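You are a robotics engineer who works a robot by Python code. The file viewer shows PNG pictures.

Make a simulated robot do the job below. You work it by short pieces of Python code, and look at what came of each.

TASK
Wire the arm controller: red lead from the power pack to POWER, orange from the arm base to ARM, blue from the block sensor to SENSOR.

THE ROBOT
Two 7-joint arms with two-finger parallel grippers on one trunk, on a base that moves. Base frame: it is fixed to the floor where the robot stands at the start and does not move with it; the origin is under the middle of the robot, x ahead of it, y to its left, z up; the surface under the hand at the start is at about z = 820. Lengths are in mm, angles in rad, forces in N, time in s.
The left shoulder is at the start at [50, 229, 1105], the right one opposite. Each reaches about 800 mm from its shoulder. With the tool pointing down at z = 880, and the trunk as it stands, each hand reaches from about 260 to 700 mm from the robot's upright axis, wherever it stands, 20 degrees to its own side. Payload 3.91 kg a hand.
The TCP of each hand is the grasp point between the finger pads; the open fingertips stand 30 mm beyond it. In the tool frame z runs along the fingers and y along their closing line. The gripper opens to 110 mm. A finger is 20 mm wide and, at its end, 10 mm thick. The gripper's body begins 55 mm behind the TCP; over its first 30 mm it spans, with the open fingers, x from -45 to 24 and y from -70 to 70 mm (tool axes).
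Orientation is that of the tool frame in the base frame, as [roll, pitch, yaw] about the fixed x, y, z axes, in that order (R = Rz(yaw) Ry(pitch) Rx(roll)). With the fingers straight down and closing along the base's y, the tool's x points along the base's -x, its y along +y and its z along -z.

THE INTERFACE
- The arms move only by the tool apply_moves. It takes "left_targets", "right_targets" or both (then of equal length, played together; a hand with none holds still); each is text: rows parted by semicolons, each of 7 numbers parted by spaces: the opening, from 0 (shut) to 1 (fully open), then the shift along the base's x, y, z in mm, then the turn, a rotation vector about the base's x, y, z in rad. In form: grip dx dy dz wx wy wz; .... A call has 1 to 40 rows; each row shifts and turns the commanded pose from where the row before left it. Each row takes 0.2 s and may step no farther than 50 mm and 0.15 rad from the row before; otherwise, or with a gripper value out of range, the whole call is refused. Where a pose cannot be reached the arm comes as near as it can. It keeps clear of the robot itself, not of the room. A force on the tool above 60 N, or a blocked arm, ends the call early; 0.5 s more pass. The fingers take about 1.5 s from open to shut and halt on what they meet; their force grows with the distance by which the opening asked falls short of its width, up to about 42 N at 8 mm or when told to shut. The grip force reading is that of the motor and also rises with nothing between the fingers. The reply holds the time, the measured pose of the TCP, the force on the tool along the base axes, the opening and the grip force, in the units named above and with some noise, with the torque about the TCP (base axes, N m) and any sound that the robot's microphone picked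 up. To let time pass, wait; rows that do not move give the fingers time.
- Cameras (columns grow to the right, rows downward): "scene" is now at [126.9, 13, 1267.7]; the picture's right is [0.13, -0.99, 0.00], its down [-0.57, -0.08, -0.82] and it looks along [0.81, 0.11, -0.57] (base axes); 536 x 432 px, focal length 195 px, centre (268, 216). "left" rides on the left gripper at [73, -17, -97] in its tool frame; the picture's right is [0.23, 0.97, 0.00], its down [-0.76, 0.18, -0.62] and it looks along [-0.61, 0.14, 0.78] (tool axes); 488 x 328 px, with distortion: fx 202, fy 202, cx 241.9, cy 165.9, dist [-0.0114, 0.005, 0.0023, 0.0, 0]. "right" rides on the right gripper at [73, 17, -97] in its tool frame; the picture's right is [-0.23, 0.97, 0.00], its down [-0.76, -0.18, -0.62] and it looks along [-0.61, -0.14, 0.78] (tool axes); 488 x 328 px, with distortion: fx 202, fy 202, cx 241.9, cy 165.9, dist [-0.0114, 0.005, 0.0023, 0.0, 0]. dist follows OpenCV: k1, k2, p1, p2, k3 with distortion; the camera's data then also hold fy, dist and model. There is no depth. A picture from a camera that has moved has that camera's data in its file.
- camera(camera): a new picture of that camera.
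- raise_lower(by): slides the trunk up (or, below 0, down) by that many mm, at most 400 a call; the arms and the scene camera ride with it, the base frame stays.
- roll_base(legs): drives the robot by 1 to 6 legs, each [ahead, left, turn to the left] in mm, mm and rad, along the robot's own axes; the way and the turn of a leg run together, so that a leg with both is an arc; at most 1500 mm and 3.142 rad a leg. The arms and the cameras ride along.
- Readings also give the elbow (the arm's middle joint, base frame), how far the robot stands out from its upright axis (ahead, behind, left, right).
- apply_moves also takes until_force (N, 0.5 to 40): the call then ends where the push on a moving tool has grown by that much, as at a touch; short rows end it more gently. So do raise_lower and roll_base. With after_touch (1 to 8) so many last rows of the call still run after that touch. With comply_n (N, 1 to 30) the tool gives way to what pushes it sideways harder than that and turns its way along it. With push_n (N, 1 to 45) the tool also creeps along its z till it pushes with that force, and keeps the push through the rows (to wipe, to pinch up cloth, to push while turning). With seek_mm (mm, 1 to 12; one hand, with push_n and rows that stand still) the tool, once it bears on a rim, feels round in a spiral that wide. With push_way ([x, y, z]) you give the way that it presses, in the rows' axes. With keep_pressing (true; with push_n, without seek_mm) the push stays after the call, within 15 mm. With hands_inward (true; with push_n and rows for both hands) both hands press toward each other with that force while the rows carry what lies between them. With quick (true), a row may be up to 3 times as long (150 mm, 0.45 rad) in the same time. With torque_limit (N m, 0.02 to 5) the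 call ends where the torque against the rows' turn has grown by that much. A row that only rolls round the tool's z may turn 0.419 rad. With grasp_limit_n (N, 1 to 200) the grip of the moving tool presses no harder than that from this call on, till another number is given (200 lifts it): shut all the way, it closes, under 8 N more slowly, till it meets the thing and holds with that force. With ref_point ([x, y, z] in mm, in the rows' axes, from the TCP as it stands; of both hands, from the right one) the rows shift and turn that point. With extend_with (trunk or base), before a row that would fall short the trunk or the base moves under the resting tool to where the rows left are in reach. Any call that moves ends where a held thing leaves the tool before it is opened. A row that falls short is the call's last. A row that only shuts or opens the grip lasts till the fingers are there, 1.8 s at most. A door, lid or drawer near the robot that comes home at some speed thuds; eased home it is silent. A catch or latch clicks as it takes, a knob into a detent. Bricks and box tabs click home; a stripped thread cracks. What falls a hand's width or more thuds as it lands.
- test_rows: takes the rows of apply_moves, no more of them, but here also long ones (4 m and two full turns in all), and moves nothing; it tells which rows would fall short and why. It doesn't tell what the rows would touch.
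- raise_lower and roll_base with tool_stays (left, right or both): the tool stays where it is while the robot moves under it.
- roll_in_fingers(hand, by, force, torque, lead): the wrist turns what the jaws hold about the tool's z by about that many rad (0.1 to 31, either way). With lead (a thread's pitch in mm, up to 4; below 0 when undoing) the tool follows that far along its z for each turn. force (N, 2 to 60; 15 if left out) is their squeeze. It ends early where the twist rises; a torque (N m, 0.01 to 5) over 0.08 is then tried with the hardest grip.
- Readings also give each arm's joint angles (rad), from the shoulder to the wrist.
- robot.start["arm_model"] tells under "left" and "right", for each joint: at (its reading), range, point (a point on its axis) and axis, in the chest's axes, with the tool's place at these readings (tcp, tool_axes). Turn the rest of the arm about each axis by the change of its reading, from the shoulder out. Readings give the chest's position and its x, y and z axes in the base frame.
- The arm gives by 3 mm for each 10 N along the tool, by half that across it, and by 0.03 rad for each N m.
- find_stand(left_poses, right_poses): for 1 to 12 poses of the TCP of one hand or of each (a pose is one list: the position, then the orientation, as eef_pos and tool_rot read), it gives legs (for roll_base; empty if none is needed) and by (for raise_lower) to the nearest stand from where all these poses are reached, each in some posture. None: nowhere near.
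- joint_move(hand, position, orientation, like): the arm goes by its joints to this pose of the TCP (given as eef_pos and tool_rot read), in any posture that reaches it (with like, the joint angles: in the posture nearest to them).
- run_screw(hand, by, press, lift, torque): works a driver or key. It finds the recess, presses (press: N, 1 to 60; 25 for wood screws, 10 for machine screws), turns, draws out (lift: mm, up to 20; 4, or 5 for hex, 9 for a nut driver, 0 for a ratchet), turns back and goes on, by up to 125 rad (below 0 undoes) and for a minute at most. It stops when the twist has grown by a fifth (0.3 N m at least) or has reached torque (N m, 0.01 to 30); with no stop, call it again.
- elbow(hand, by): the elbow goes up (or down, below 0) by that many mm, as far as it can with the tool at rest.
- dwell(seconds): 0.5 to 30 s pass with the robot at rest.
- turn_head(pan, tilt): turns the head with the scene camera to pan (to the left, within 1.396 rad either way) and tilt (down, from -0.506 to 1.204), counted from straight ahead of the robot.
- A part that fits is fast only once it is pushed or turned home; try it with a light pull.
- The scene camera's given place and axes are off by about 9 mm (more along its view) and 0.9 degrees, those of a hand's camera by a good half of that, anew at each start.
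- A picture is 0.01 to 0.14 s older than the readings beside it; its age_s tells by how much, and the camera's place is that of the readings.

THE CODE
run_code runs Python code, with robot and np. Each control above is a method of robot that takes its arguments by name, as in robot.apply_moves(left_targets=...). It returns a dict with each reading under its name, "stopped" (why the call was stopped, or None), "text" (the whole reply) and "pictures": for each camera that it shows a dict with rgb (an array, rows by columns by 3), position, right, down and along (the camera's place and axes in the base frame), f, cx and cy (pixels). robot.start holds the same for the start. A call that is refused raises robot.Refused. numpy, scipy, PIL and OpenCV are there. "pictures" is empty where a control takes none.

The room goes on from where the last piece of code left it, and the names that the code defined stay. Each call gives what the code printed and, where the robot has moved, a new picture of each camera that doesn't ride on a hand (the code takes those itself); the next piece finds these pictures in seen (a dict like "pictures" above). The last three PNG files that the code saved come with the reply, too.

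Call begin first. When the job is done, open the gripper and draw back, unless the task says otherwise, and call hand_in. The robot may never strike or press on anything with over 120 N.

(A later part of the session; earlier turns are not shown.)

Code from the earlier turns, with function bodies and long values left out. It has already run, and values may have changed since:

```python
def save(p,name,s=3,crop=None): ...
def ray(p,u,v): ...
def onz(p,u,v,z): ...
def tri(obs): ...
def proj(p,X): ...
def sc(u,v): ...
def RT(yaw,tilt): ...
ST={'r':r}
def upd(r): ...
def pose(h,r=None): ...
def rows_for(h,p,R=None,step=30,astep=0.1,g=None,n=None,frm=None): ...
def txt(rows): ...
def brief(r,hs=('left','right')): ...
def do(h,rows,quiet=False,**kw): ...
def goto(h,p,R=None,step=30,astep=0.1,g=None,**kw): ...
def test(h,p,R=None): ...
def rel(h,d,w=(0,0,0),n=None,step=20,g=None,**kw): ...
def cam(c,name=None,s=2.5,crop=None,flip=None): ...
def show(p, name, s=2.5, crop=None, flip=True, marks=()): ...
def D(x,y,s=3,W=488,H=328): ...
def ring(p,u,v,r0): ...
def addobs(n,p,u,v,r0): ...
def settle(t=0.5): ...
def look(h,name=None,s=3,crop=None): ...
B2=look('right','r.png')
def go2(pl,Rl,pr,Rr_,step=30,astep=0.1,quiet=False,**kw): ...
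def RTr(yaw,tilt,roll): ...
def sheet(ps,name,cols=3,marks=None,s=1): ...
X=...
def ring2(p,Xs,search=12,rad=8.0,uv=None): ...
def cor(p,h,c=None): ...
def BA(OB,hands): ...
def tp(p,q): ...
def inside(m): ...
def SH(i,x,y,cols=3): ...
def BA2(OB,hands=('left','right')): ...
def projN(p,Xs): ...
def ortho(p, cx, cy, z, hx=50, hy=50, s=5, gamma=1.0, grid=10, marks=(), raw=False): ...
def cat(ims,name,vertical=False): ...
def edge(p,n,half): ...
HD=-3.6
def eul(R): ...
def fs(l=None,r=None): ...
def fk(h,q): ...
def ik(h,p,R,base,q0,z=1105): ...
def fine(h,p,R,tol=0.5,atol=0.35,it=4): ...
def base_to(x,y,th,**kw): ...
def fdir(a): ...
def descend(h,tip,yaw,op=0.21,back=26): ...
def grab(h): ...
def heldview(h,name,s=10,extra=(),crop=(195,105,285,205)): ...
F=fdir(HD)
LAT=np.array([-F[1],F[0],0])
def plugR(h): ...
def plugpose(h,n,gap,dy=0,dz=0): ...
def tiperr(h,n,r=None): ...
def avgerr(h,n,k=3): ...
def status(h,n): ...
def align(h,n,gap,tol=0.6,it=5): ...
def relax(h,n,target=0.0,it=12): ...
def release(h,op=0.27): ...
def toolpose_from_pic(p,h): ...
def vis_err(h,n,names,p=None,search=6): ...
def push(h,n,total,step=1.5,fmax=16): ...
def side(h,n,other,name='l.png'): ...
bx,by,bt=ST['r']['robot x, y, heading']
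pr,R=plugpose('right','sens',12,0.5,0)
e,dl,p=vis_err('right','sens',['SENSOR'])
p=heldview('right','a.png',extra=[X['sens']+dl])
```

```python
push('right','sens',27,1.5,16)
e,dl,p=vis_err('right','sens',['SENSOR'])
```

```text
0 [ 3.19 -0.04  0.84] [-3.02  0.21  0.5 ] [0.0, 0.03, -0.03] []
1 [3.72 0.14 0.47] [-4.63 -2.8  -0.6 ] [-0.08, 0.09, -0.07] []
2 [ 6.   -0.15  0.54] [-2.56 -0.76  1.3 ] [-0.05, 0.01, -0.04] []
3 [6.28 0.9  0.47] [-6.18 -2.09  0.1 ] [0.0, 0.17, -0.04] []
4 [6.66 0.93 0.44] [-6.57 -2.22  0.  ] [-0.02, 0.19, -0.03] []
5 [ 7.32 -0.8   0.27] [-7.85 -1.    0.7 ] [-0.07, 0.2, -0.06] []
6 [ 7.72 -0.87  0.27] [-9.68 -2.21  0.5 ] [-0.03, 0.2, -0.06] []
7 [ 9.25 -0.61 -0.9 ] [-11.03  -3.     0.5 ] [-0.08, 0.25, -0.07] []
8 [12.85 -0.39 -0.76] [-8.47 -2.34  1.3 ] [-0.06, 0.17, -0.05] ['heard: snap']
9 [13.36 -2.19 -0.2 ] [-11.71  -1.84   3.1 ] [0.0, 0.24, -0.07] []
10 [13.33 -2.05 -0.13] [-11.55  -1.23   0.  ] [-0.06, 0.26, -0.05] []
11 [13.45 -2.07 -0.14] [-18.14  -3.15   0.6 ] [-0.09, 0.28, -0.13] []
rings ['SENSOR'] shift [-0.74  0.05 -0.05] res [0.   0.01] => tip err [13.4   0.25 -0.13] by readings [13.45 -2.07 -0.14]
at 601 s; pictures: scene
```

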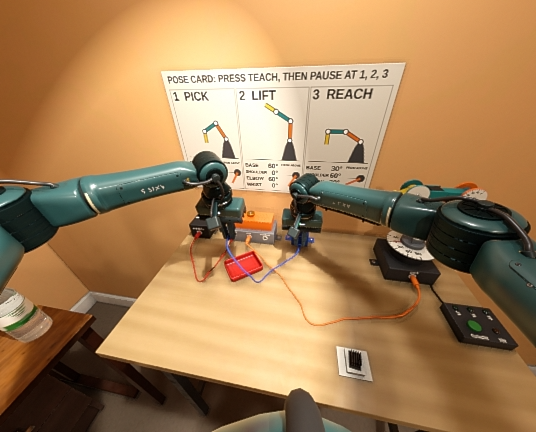

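```python
relax('right','sens',2.5)
release('right',op=0.25)
goto('right',[720,30,970],RT(HD,10),step=15)
goto('right',[600,-110,1000],RT(15,15),step=20)
pl,R=plugpose('left','SENSOR',14,0,55)
goto('left',pl,R,step=8,until_force=4)
pl,R=plugpose('left','SENSOR',10,0.8,0)
goto('left',pl,R,step=6,until_force=4)
p=look('left','l.png')
p=heldview('left','a.png',extra=[X['SENSOR']]); print(tiperr('left','SENSOR'))
```

```text
[13.45 -2.07 -0.14] [-16.67  -4.16   1.4 ]
  [13.29 -1.98 -0.21] [-14.08  -2.39  -1.8 ]
  [13.39 -1.96 -0.02] [-8.  -0.2 -0.8]
  [13.4  -2.04 -0.08] [-2.46  2.45 -0.2 ]
  [13.35 -2.11 -0.01] [ 0.84  2.56 -2.2 ]
  [13.38 -2.11  0.02] [-0.39  3.08 -2.6 ]
  [13.3  -2.08 -0.05] [ 1.2   1.68 -1.7 ]
  [13.45 -2.21  0.06] [2.42 1.35 1.4 ]
right [800.7  69.9 873.1] yaw -3.6 tilt 10.4 roll 0.1 F [0.2, 0.7, 0.6] w 27.4 gf 0.0 elb [567.4, -147.5, 1097.6]
right [795.9  73.5 912. ] yaw -3.6 tilt 10.4 roll 0.1 F [-0.2, -0.6, 0.8] w 27.4 gf 0.1 elb [563.9, -150.2, 1122.1]
right [722.3  27.7 971.2] yaw -3.6 tilt 10.1 roll 0.0 F [0.1, 0.5, -0.4] w 27.4 gf 0.3 elb [543.1, -234.3, 1153.1]
right [ 600.7 -109.1 1001.7] yaw 14.8 tilt 14.8 roll 0.1 F [1.2, 0.7, 0.6] w 27.4 gf 0.1 elb [420.3, -390.6, 1153.1]
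left [768.9 185.9 926.4] yaw -3.5 tilt 9.9 roll 0.0 F [-0.2, -0.1, 0.3] w 10.3 gf 41.4 elb [549.8, 424.2, 1119.0]
left [779.8 191.2 871.5] yaw -3.5 tilt 9.9 roll 0.0 F [-0.2, 0.6, -0.2] w 10.3 gf 42.3 elb [549.0, 420.7, 1095.9]
[-6.04  2.91 -0.93]
at 626 s; pictures: scene, l.png, a.png
```

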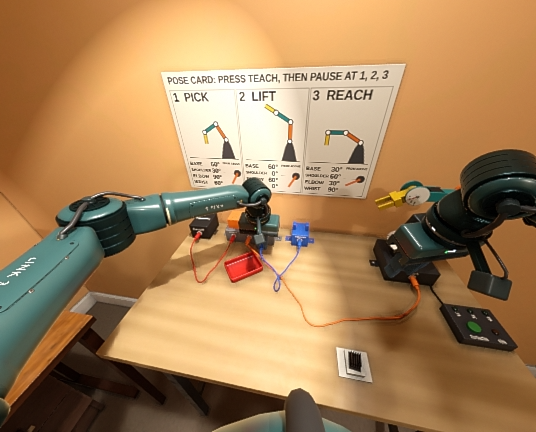

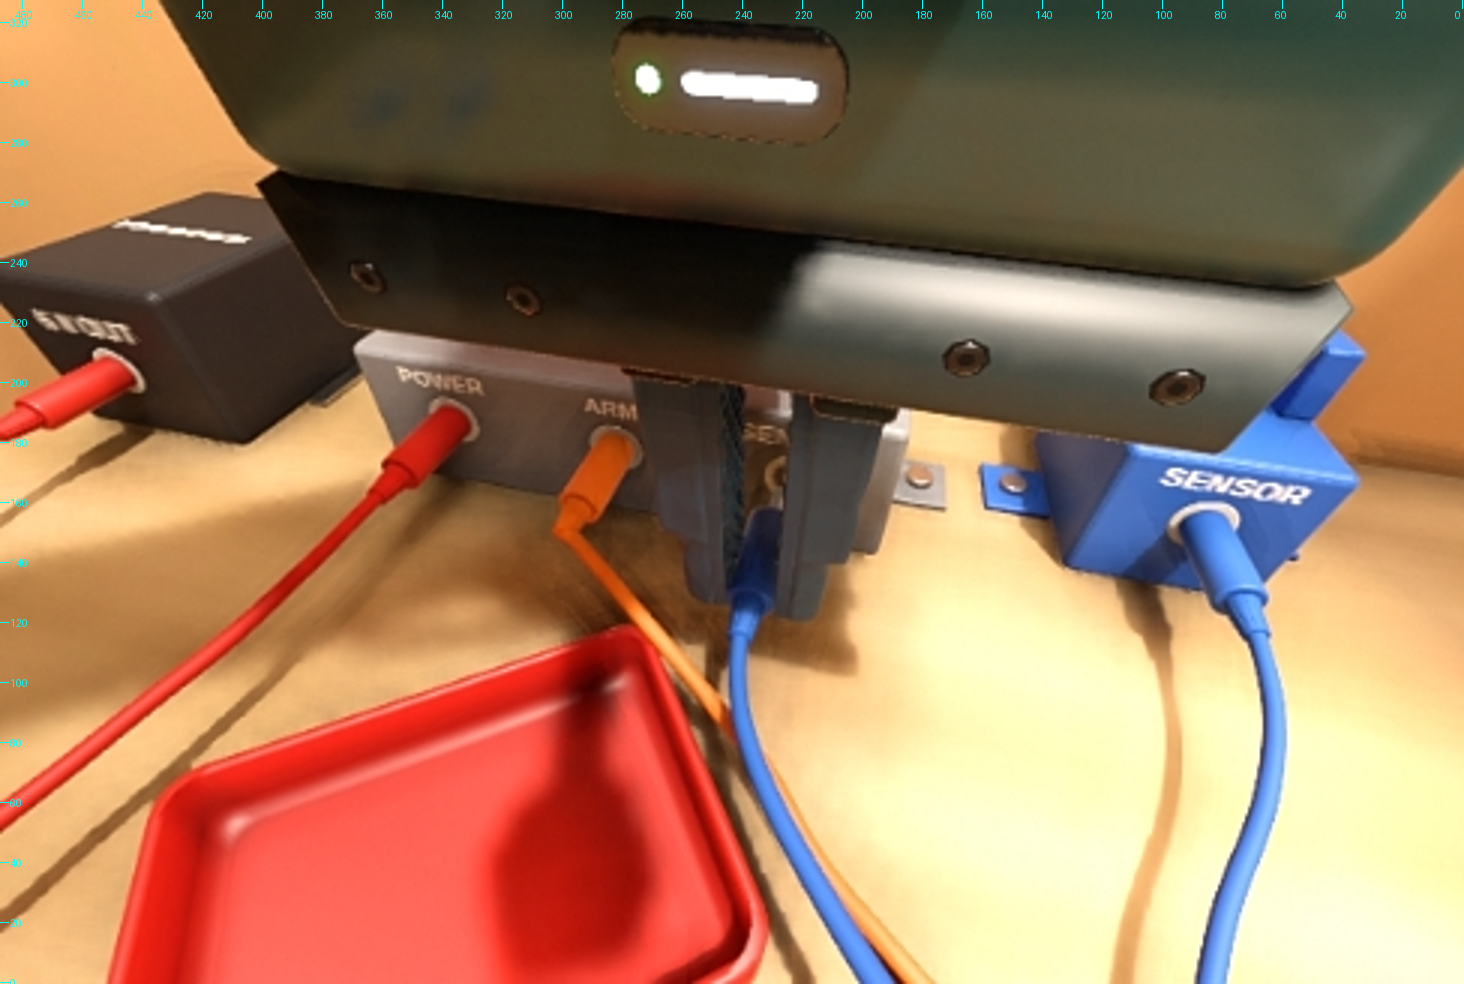

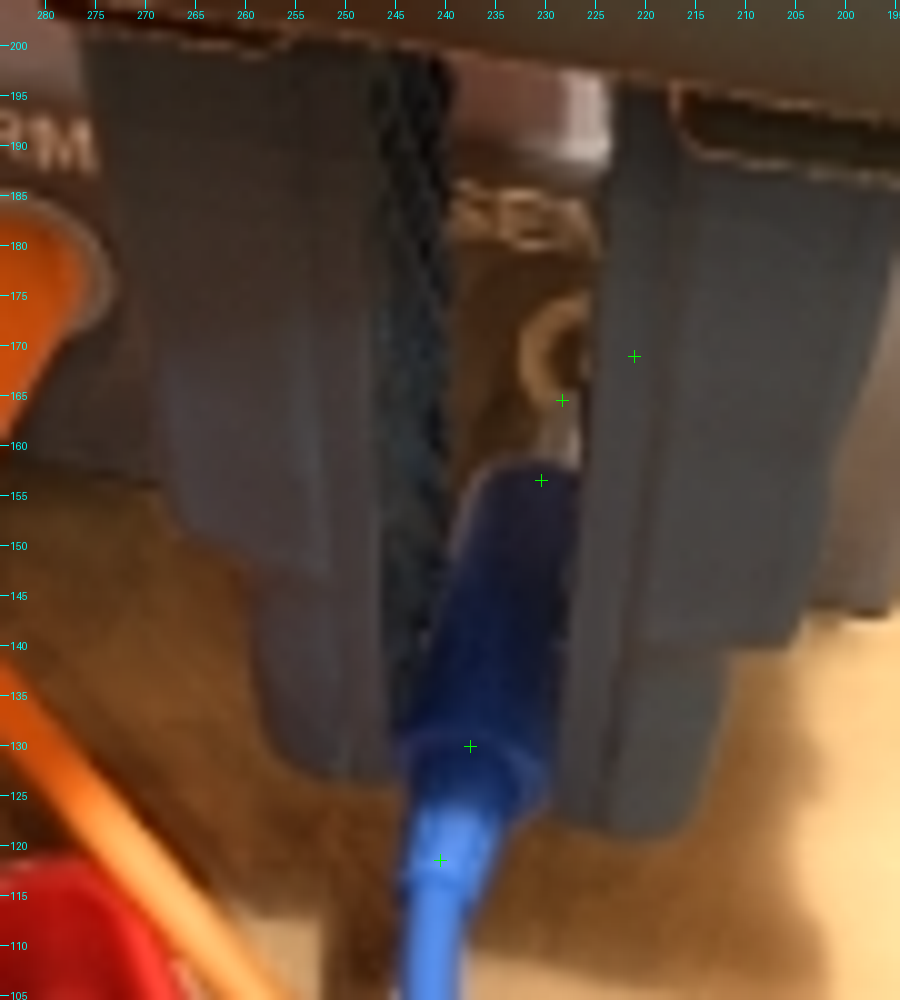

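```python
rel('left',-LAT*2.9+[0,0,0.8],n=3,until_force=3)
p=heldview('left','a.png',extra=[X['SENSOR']]); print(tiperr('left','SENSOR'))
```

```text
left [777.4 188.8 873.8] yaw -3.5 tilt 9.7 roll 0.0 F [-0.6, 0.8, -0.6] w 10.3 gf 41.9 elb [551.5, 418.7, 1092.7]
[-8.12  0.27  1.04]
at 627 s; pictures: scene, a.png
```

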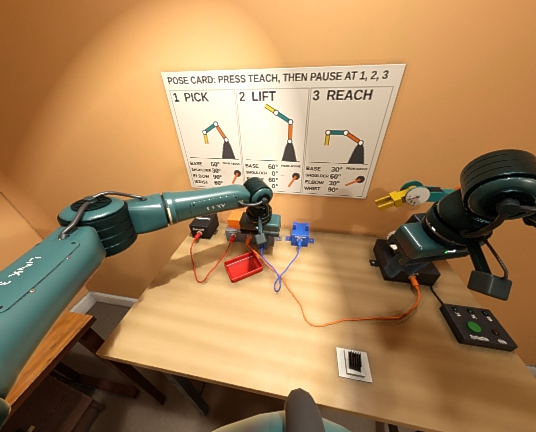

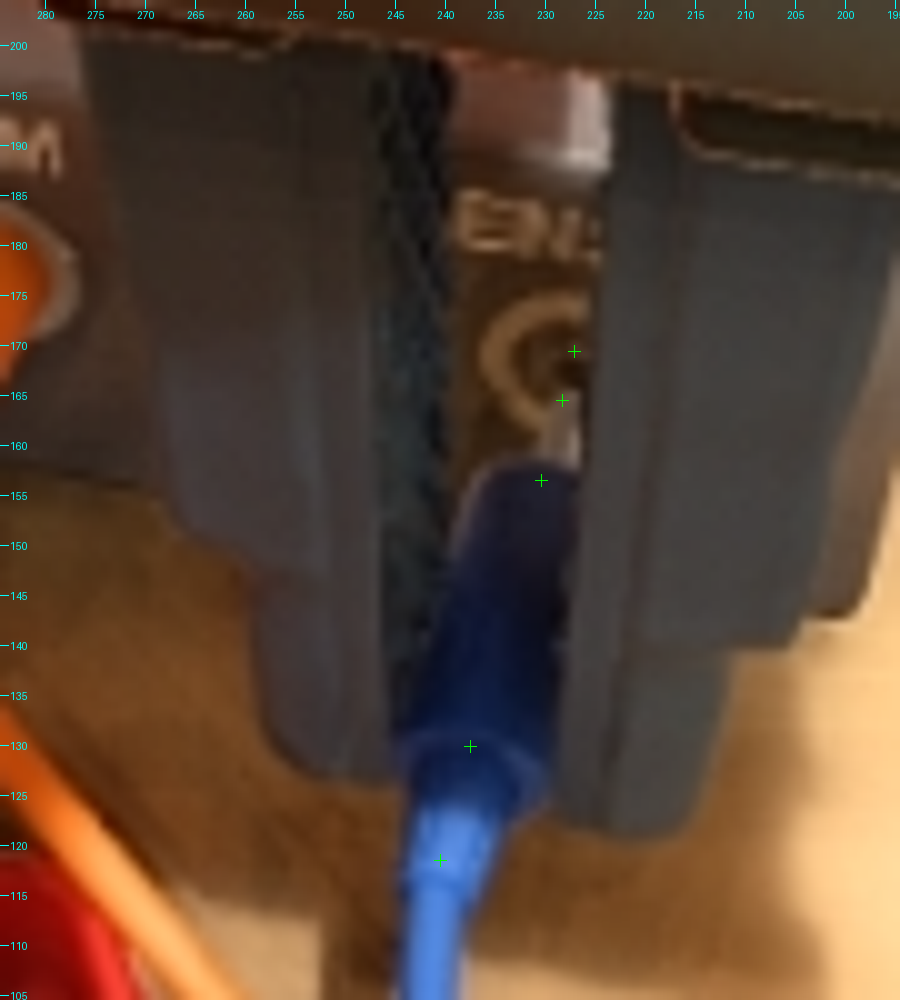

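```python
rel('left',F*3+[0,0,-0.6],n=3,until_force=3)
rel('left',F*11,n=11,until_force=3); status('left','SENSOR')
p=heldview('left','a.png',extra=[X['SENSOR']])
```

```text
left [780.7 187.8 873.7] yaw -3.5 tilt 9.8 roll 0.1 F [0.3, 0.2, 0.0] w 10.3 gf 42.2 elb [551.7, 418.8, 1095.4]
left [787.5 188.7 872.8] yaw -3.3 tilt 9.7 roll 0.1 F [0.8, 0.4, -0.8] w 10.3 gf 42.6 elb [554.7, 407.7, 1091.5]
STOPPED stopped in row 9 (left hand): the force on the tool changed by as much as was asked; the commanded pose now lies on the row's line, as far along as the tool got
tip (along,lat,up) [ 1.46  0.44 -0.9 ] force [0.7  3.15 0.9 ] tq [0.06, -0.03, 0.05] w 10.3
at 632 s; pictures: scene, a.png
```

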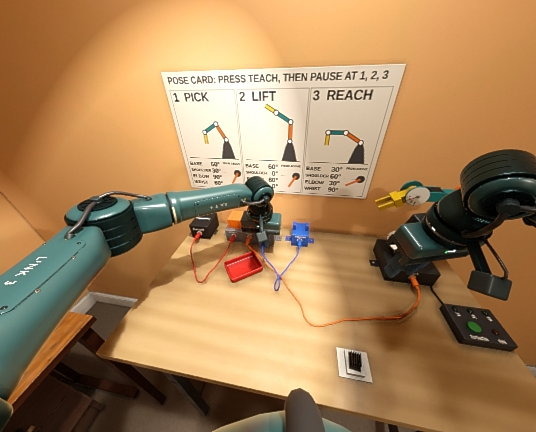

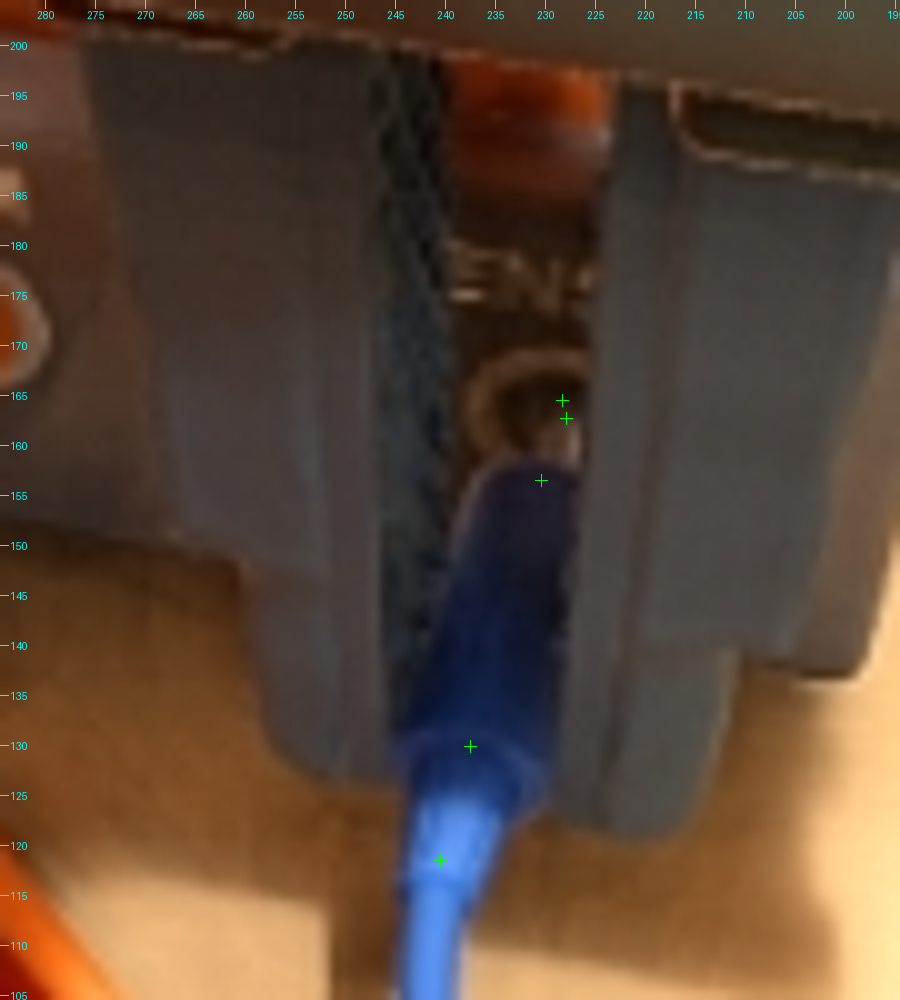

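```python
push('left','SENSOR',27,1.5,16)
p=heldview('left','a.png',extra=[X['SENSOR']])
```

```text
0 [ 1.43  0.6  -0.97] [-2.5   1.55  0.8 ] [0.07, 0.04, 0.03] []
1 [ 2.14  0.47 -0.1 ] [-4.06  2.45 -1.2 ] [0.08, 0.1, 0.12] []
2 [ 3.62 -0.37 -1.17] [-2.76  2.53  0.6 ] [0.1, 0.04, 0.11] []
3 [ 5.38 -0.14  0.2 ] [-5.53  1.96  2.1 ] [0.04, 0.08, 0.07] []
4 [ 7.09 -0.77  0.06] [-8.42  3.18  2.4 ] [0.05, 0.11, 0.08] []
5 [ 7.09 -0.77  0.06] [-8.06  2.3   1.8 ] [0.06, 0.11, 0.1] []
6 [7.7  0.43 1.3 ] [-8.48  2.57  0.3 ] [0.01, 0.2, 0.06] []
7 [ 9.8   0.31 -0.51] [-9.49  1.21  1.  ] [0.0, 0.2, 0.04] []
8 [11.24  1.36  0.3 ] [-8.79  1.15  0.6 ] [0.04, 0.2, 0.06] ['heard: snap']
9 [11.56  0.38  0.23] [-13.82   1.54   2.3 ] [0.09, 0.21, 0.1] []
10 [11.63  0.2   0.19] [-12.69   1.01   3.7 ] [0.05, 0.22, 0.09] []
11 [11.6   0.33  0.12] [-17.95   1.88   1.6 ] [0.01, 0.31, 0.07] []
at 645 s; pictures: scene, a.png
```

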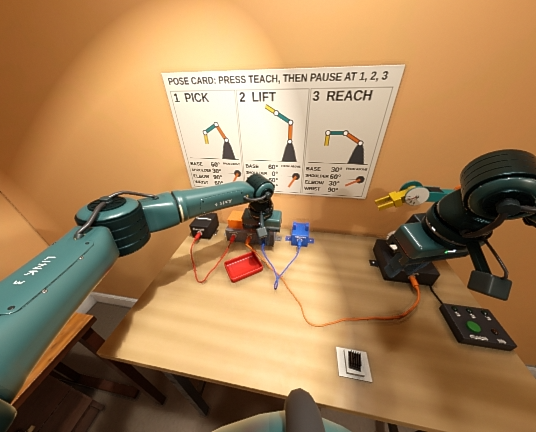

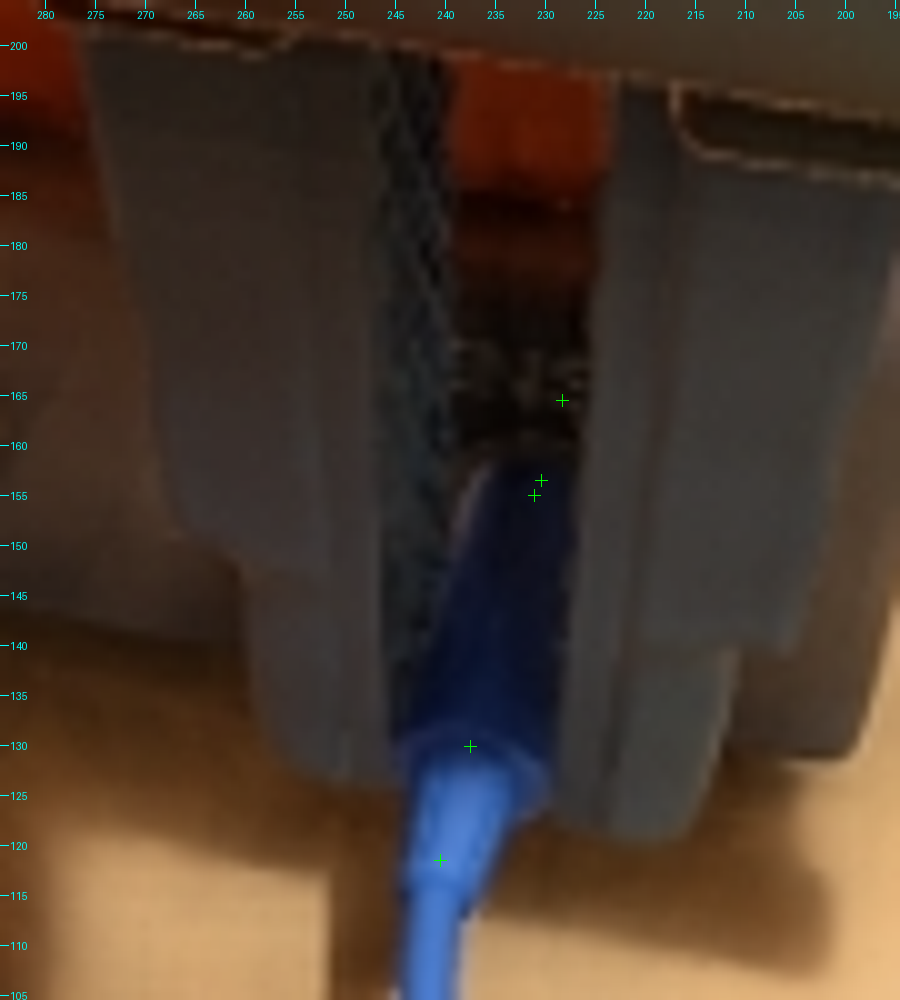

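```python
relax('left','SENSOR',2.5)
release('left',op=0.25)
rel('left',[-10,0,45],g=1.0,step=10)
goto('left',[810,200,985],RT(HD,-8),step=15,astep=0.06,until_force=5)
p=look('left','l.png'); F1=p
cat([ortho(cor(p,'left'),805,245,847.8,45,210,3.4,grid=20)],'o.png')
```

```text
[11.6   0.33  0.12] [-17.93  -0.13   1.8 ]
  [11.65  0.33  0.19] [-14.71  -0.22   1.9 ]
  [11.65  0.39  0.26] [-8.16  0.69  0.4 ]
  [11.63  0.35  0.16] [-3.11  0.1  -0.3 ]
  [11.65  0.25  0.19] [-2.9  -0.08 -0.7 ]
  [11.55  0.25  0.19] [-2.08 -2.03 -2.6 ]
  [11.65  0.28  0.33] [ 1.14 -3.74 -2.9 ]
  [11.57  0.4   0.27] [ 0.37 -2.68 -0.8 ]
  [11.55  0.3   0.27] [ 3.38 -2.69 -1.3 ]
left [797.9 188.2 873.3] yaw -3.6 tilt 9.6 roll -0.0 F [-0.4, -0.6, -0.5] w 27.6 gf 0.1 elb [555.1, 401.7, 1091.1]
left [793.7 188.4 912.6] yaw -3.6 tilt 9.6 roll -0.0 F [0.1, 0.2, 0.5] w 27.6 gf 0.0 elb [551.7, 408.5, 1113.7]
left [782.9 188.8 957.9] yaw -3.7 tilt 9.7 roll -0.1 F [0.0, -0.1, 0.4] w 110.1 gf 0.1 elb [550.9, 412.9, 1129.9]
left [809.3 199.2 984.7] yaw -3.8 tilt -8.4 roll 0.2 F [-0.4, -0.8, 0.0] w 110.1 gf 0.0 elb [560.9, 311.3, 1137.1]
at 662 s; pictures: scene, l.png, o.png
```

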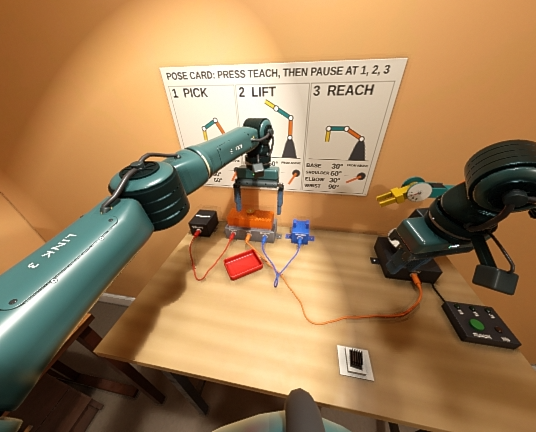

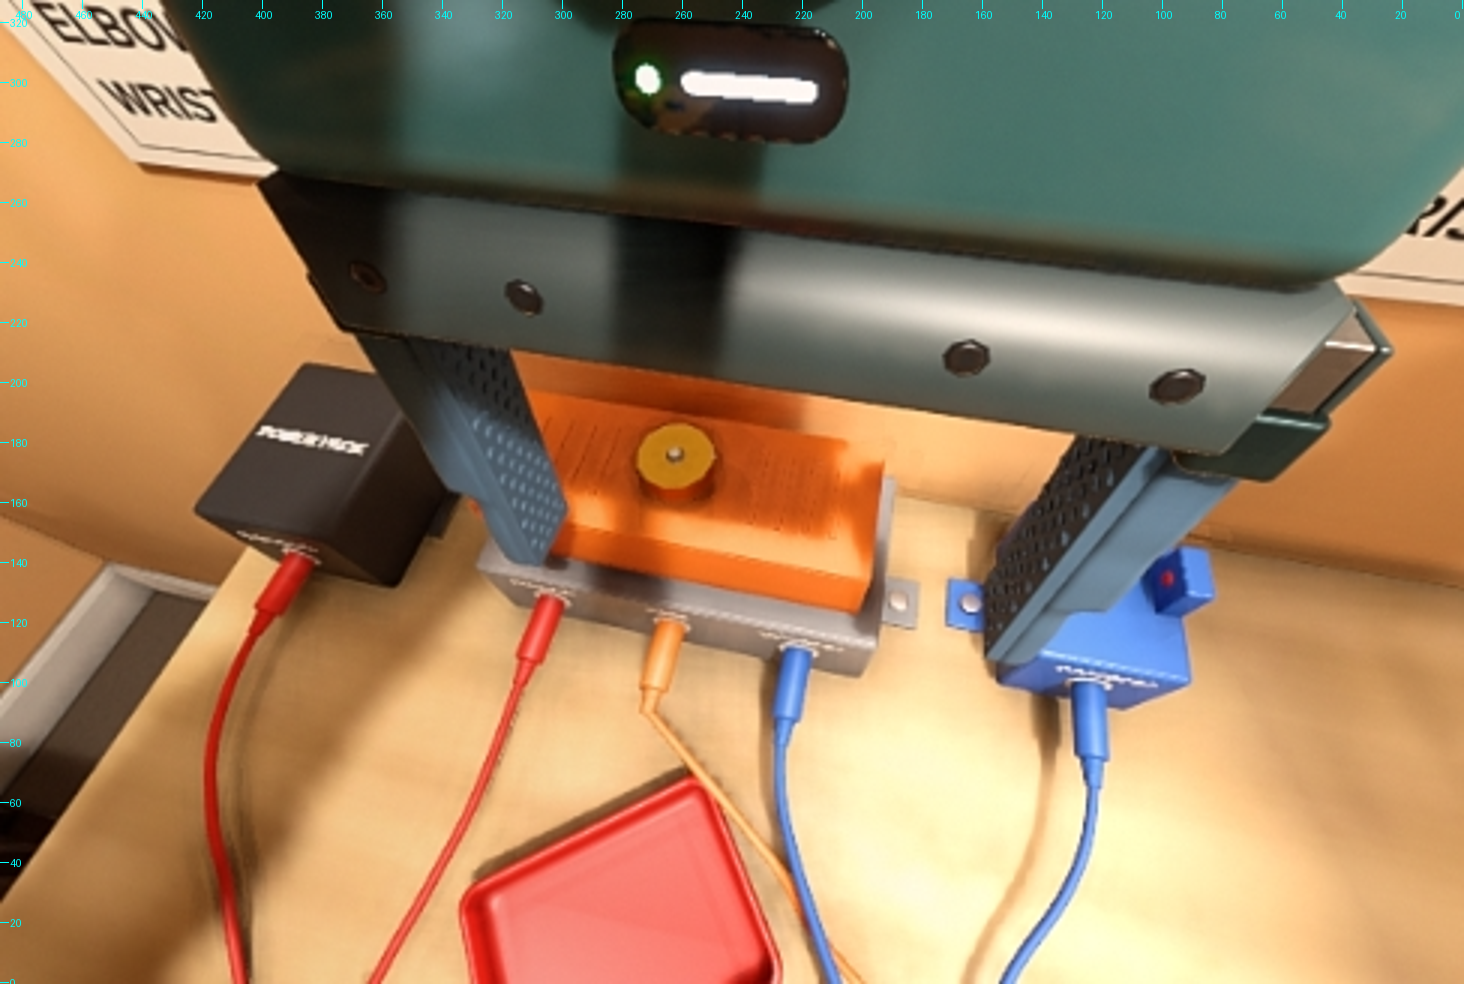

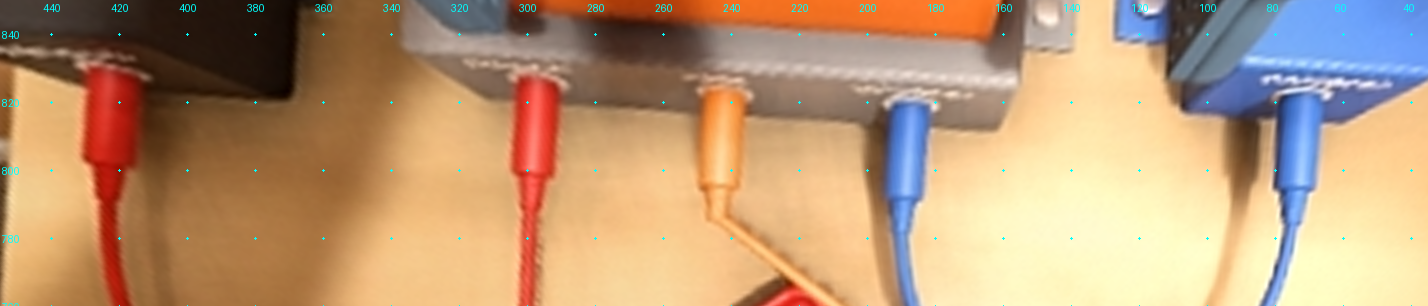

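```python
goto('left',[700,220,1010],RT(0,10),step=20)
goto('left',[520,330,1020],RT(0,10))
goto('right',[620,-220,960],RT(0,10),g=1.0,step=20)
p=look('right','r.png')
goto('right',[520,-60,960],RT(0,0),step=20)
q=look('right')
cat([ortho(cor(B2,'right'),490,-40,821,50,50,5),ortho(cor(q,'right'),490,-40,821,50,50,5),ortho(cor(F1,'left'),740,235,838,50,80,3,grid=20)],'o.png')
```

```text
left [ 700.   223.6 1012.8] yaw 0.0 tilt 10.4 roll -0.1 F [0.0, -0.5, -0.8] w 110.1 gf 0.0 elb [519.3, 480.4, 1155.3]
left [ 521.8  324.4 1017.6] yaw -0.2 tilt 9.7 roll 0.1 F [-0.4, 0.6, 0.9] w 110.1 gf 0.1 elb [395.0, 604.9, 1145.2]
right [ 621.3 -219.7  961. ] yaw 0.1 tilt 9.9 roll 0.3 F [0.3, -0.6, -0.4] w 109.7 gf 0.1 elb [363.7, -418.0, 1122.8]
right [517.1 -60.4 959.5] yaw -0.1 tilt 0.2 roll -0.3 F [-0.7, -0.7, 0.2] w 109.7 gf 0.0 elb [462.3, -355.3, 1142.7]
at 671 s; pictures: scene, r.png, o.png
```

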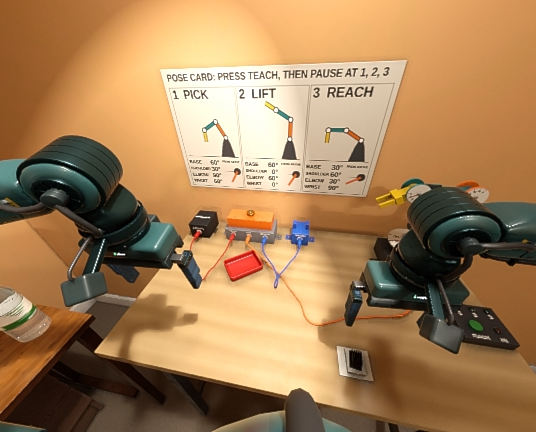

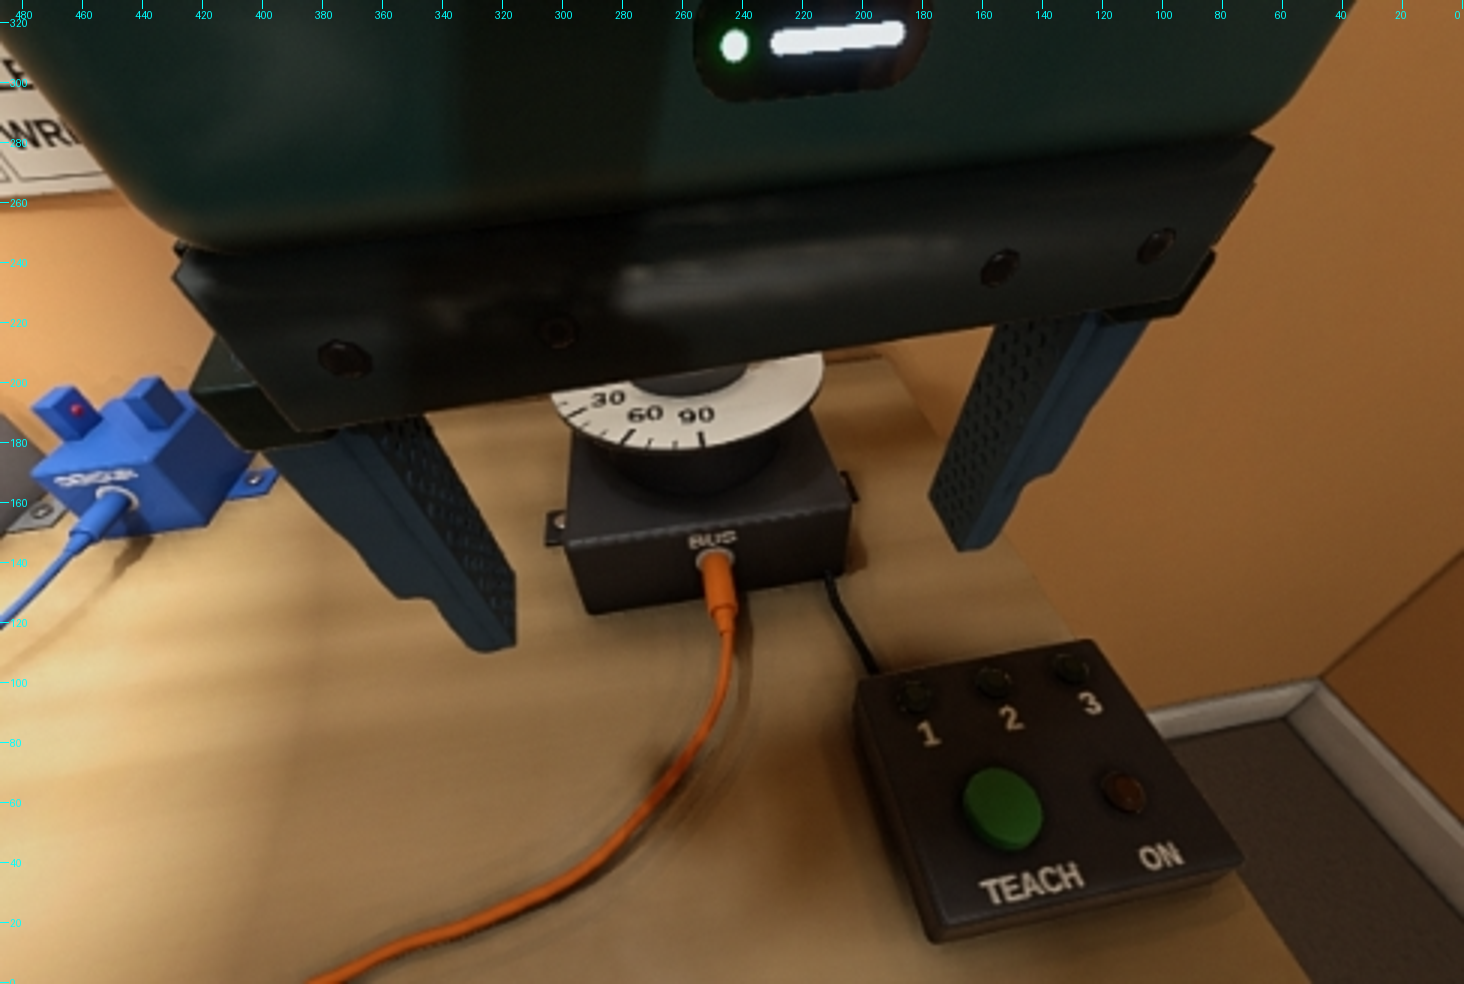

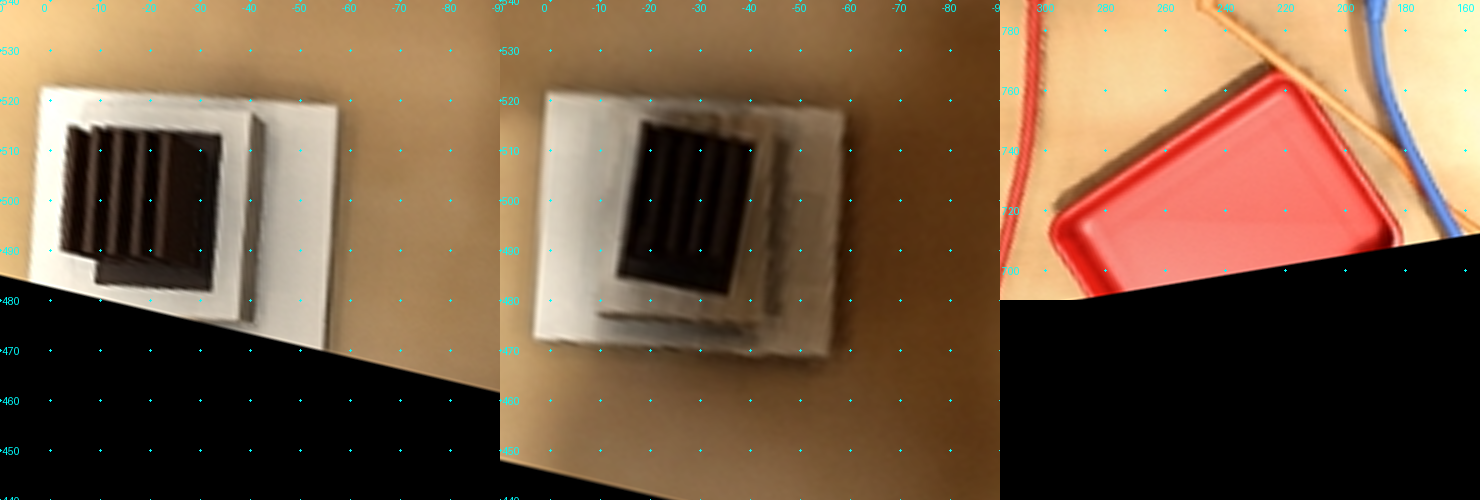

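```python
go2([500,380,1060],RT(0,10),[500,-200,1060],RT(0,10))
r=upd(robot.roll_base(legs=[[-120,-60,0]])); brief(r)
r=settle(4); print([l for l in r['text'].split('\n') if 'heard' in l])
S6=cam('scene'); show(S6,'s.png',5,(150,160,450,350),flip=False)
```

```text
left [ 499.   382.2 1061.2] yaw 0.3 tilt 9.7 roll 0.0 F [0.4, 0.2, 0.2] w 110.1 gf 0.1 elb [334.1, 627.8, 1136.3]
right [ 501.4 -198.8 1059.1] yaw 0.5 tilt 9.9 roll -0.2 F [0.0, -0.1, 0.3] w 109.7 gf 0.1 elb [317.5, -430.5, 1133.1]
left [ 382.7  320.  1060.8] yaw 0.3 tilt 10.0 roll 0.0 F [-0.1, 0.1, 0.1] w 110.1 gf 0.0 elb [216.2, 566.0, 1136.0]
right [ 386.2 -259.4 1058.5] yaw 0.4 tilt 9.9 roll -0.3 F [0.4, 0.8, 0.6] w 109.7 gf 0.0 elb [201.2, -490.0, 1133.7]
[]
at 678 s; pictures: scene, s.png
```

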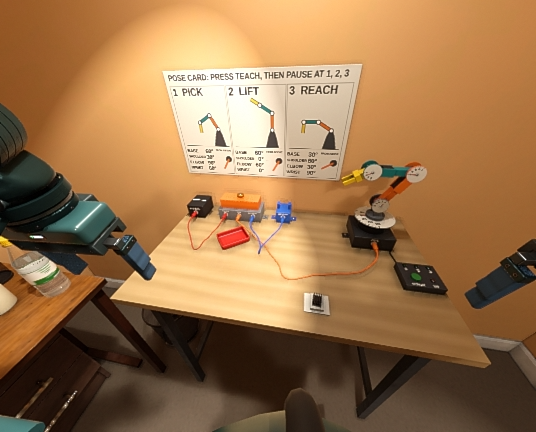

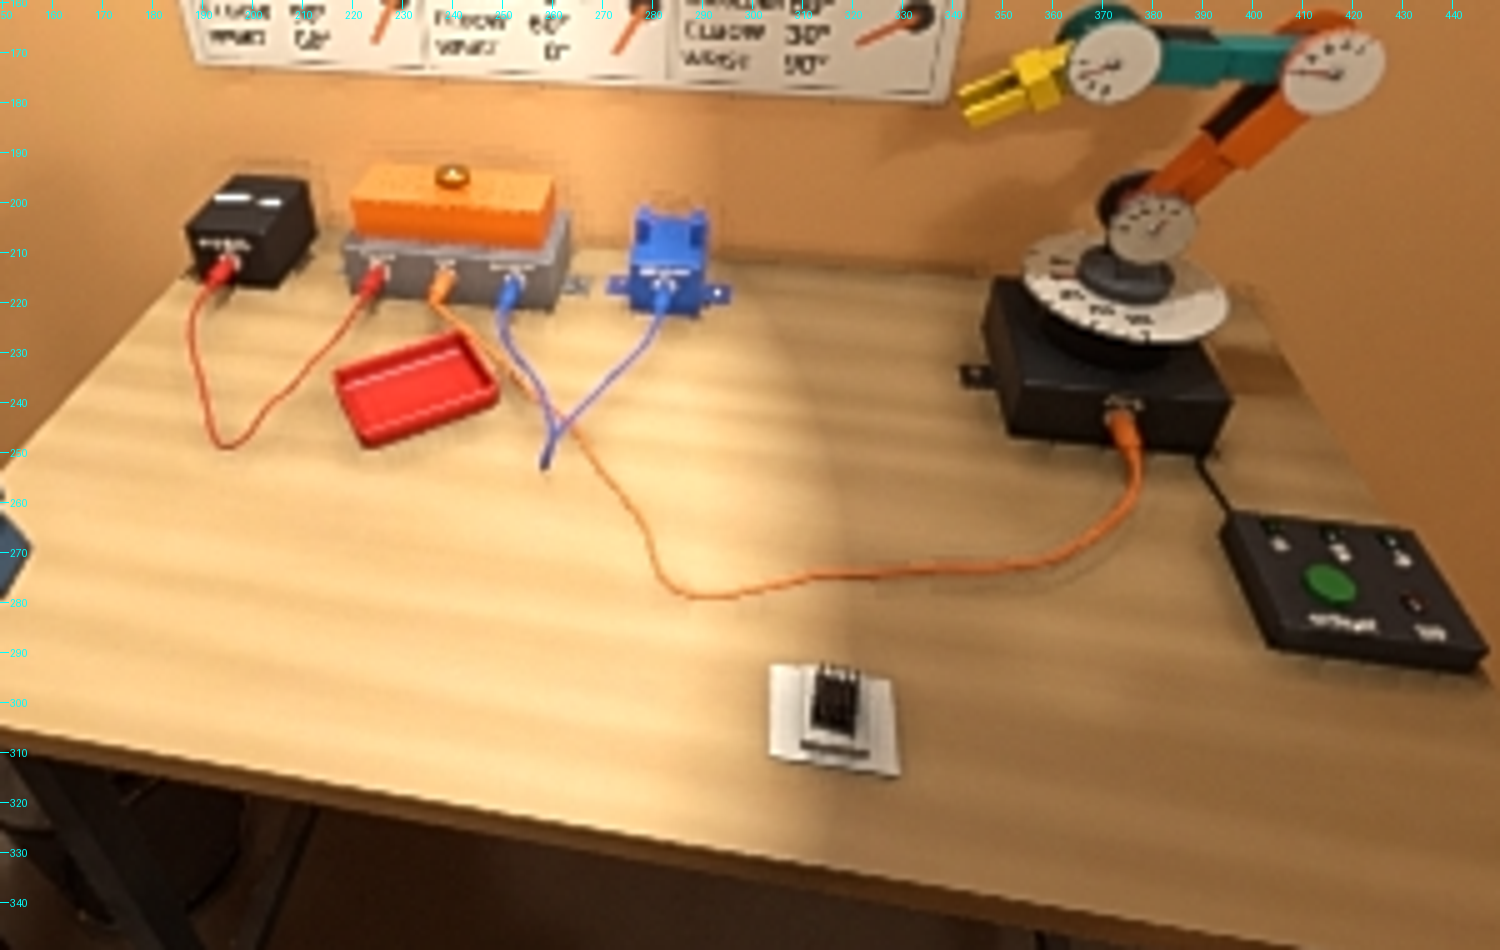

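Request:
hand_in()

```text
Handed in.
```

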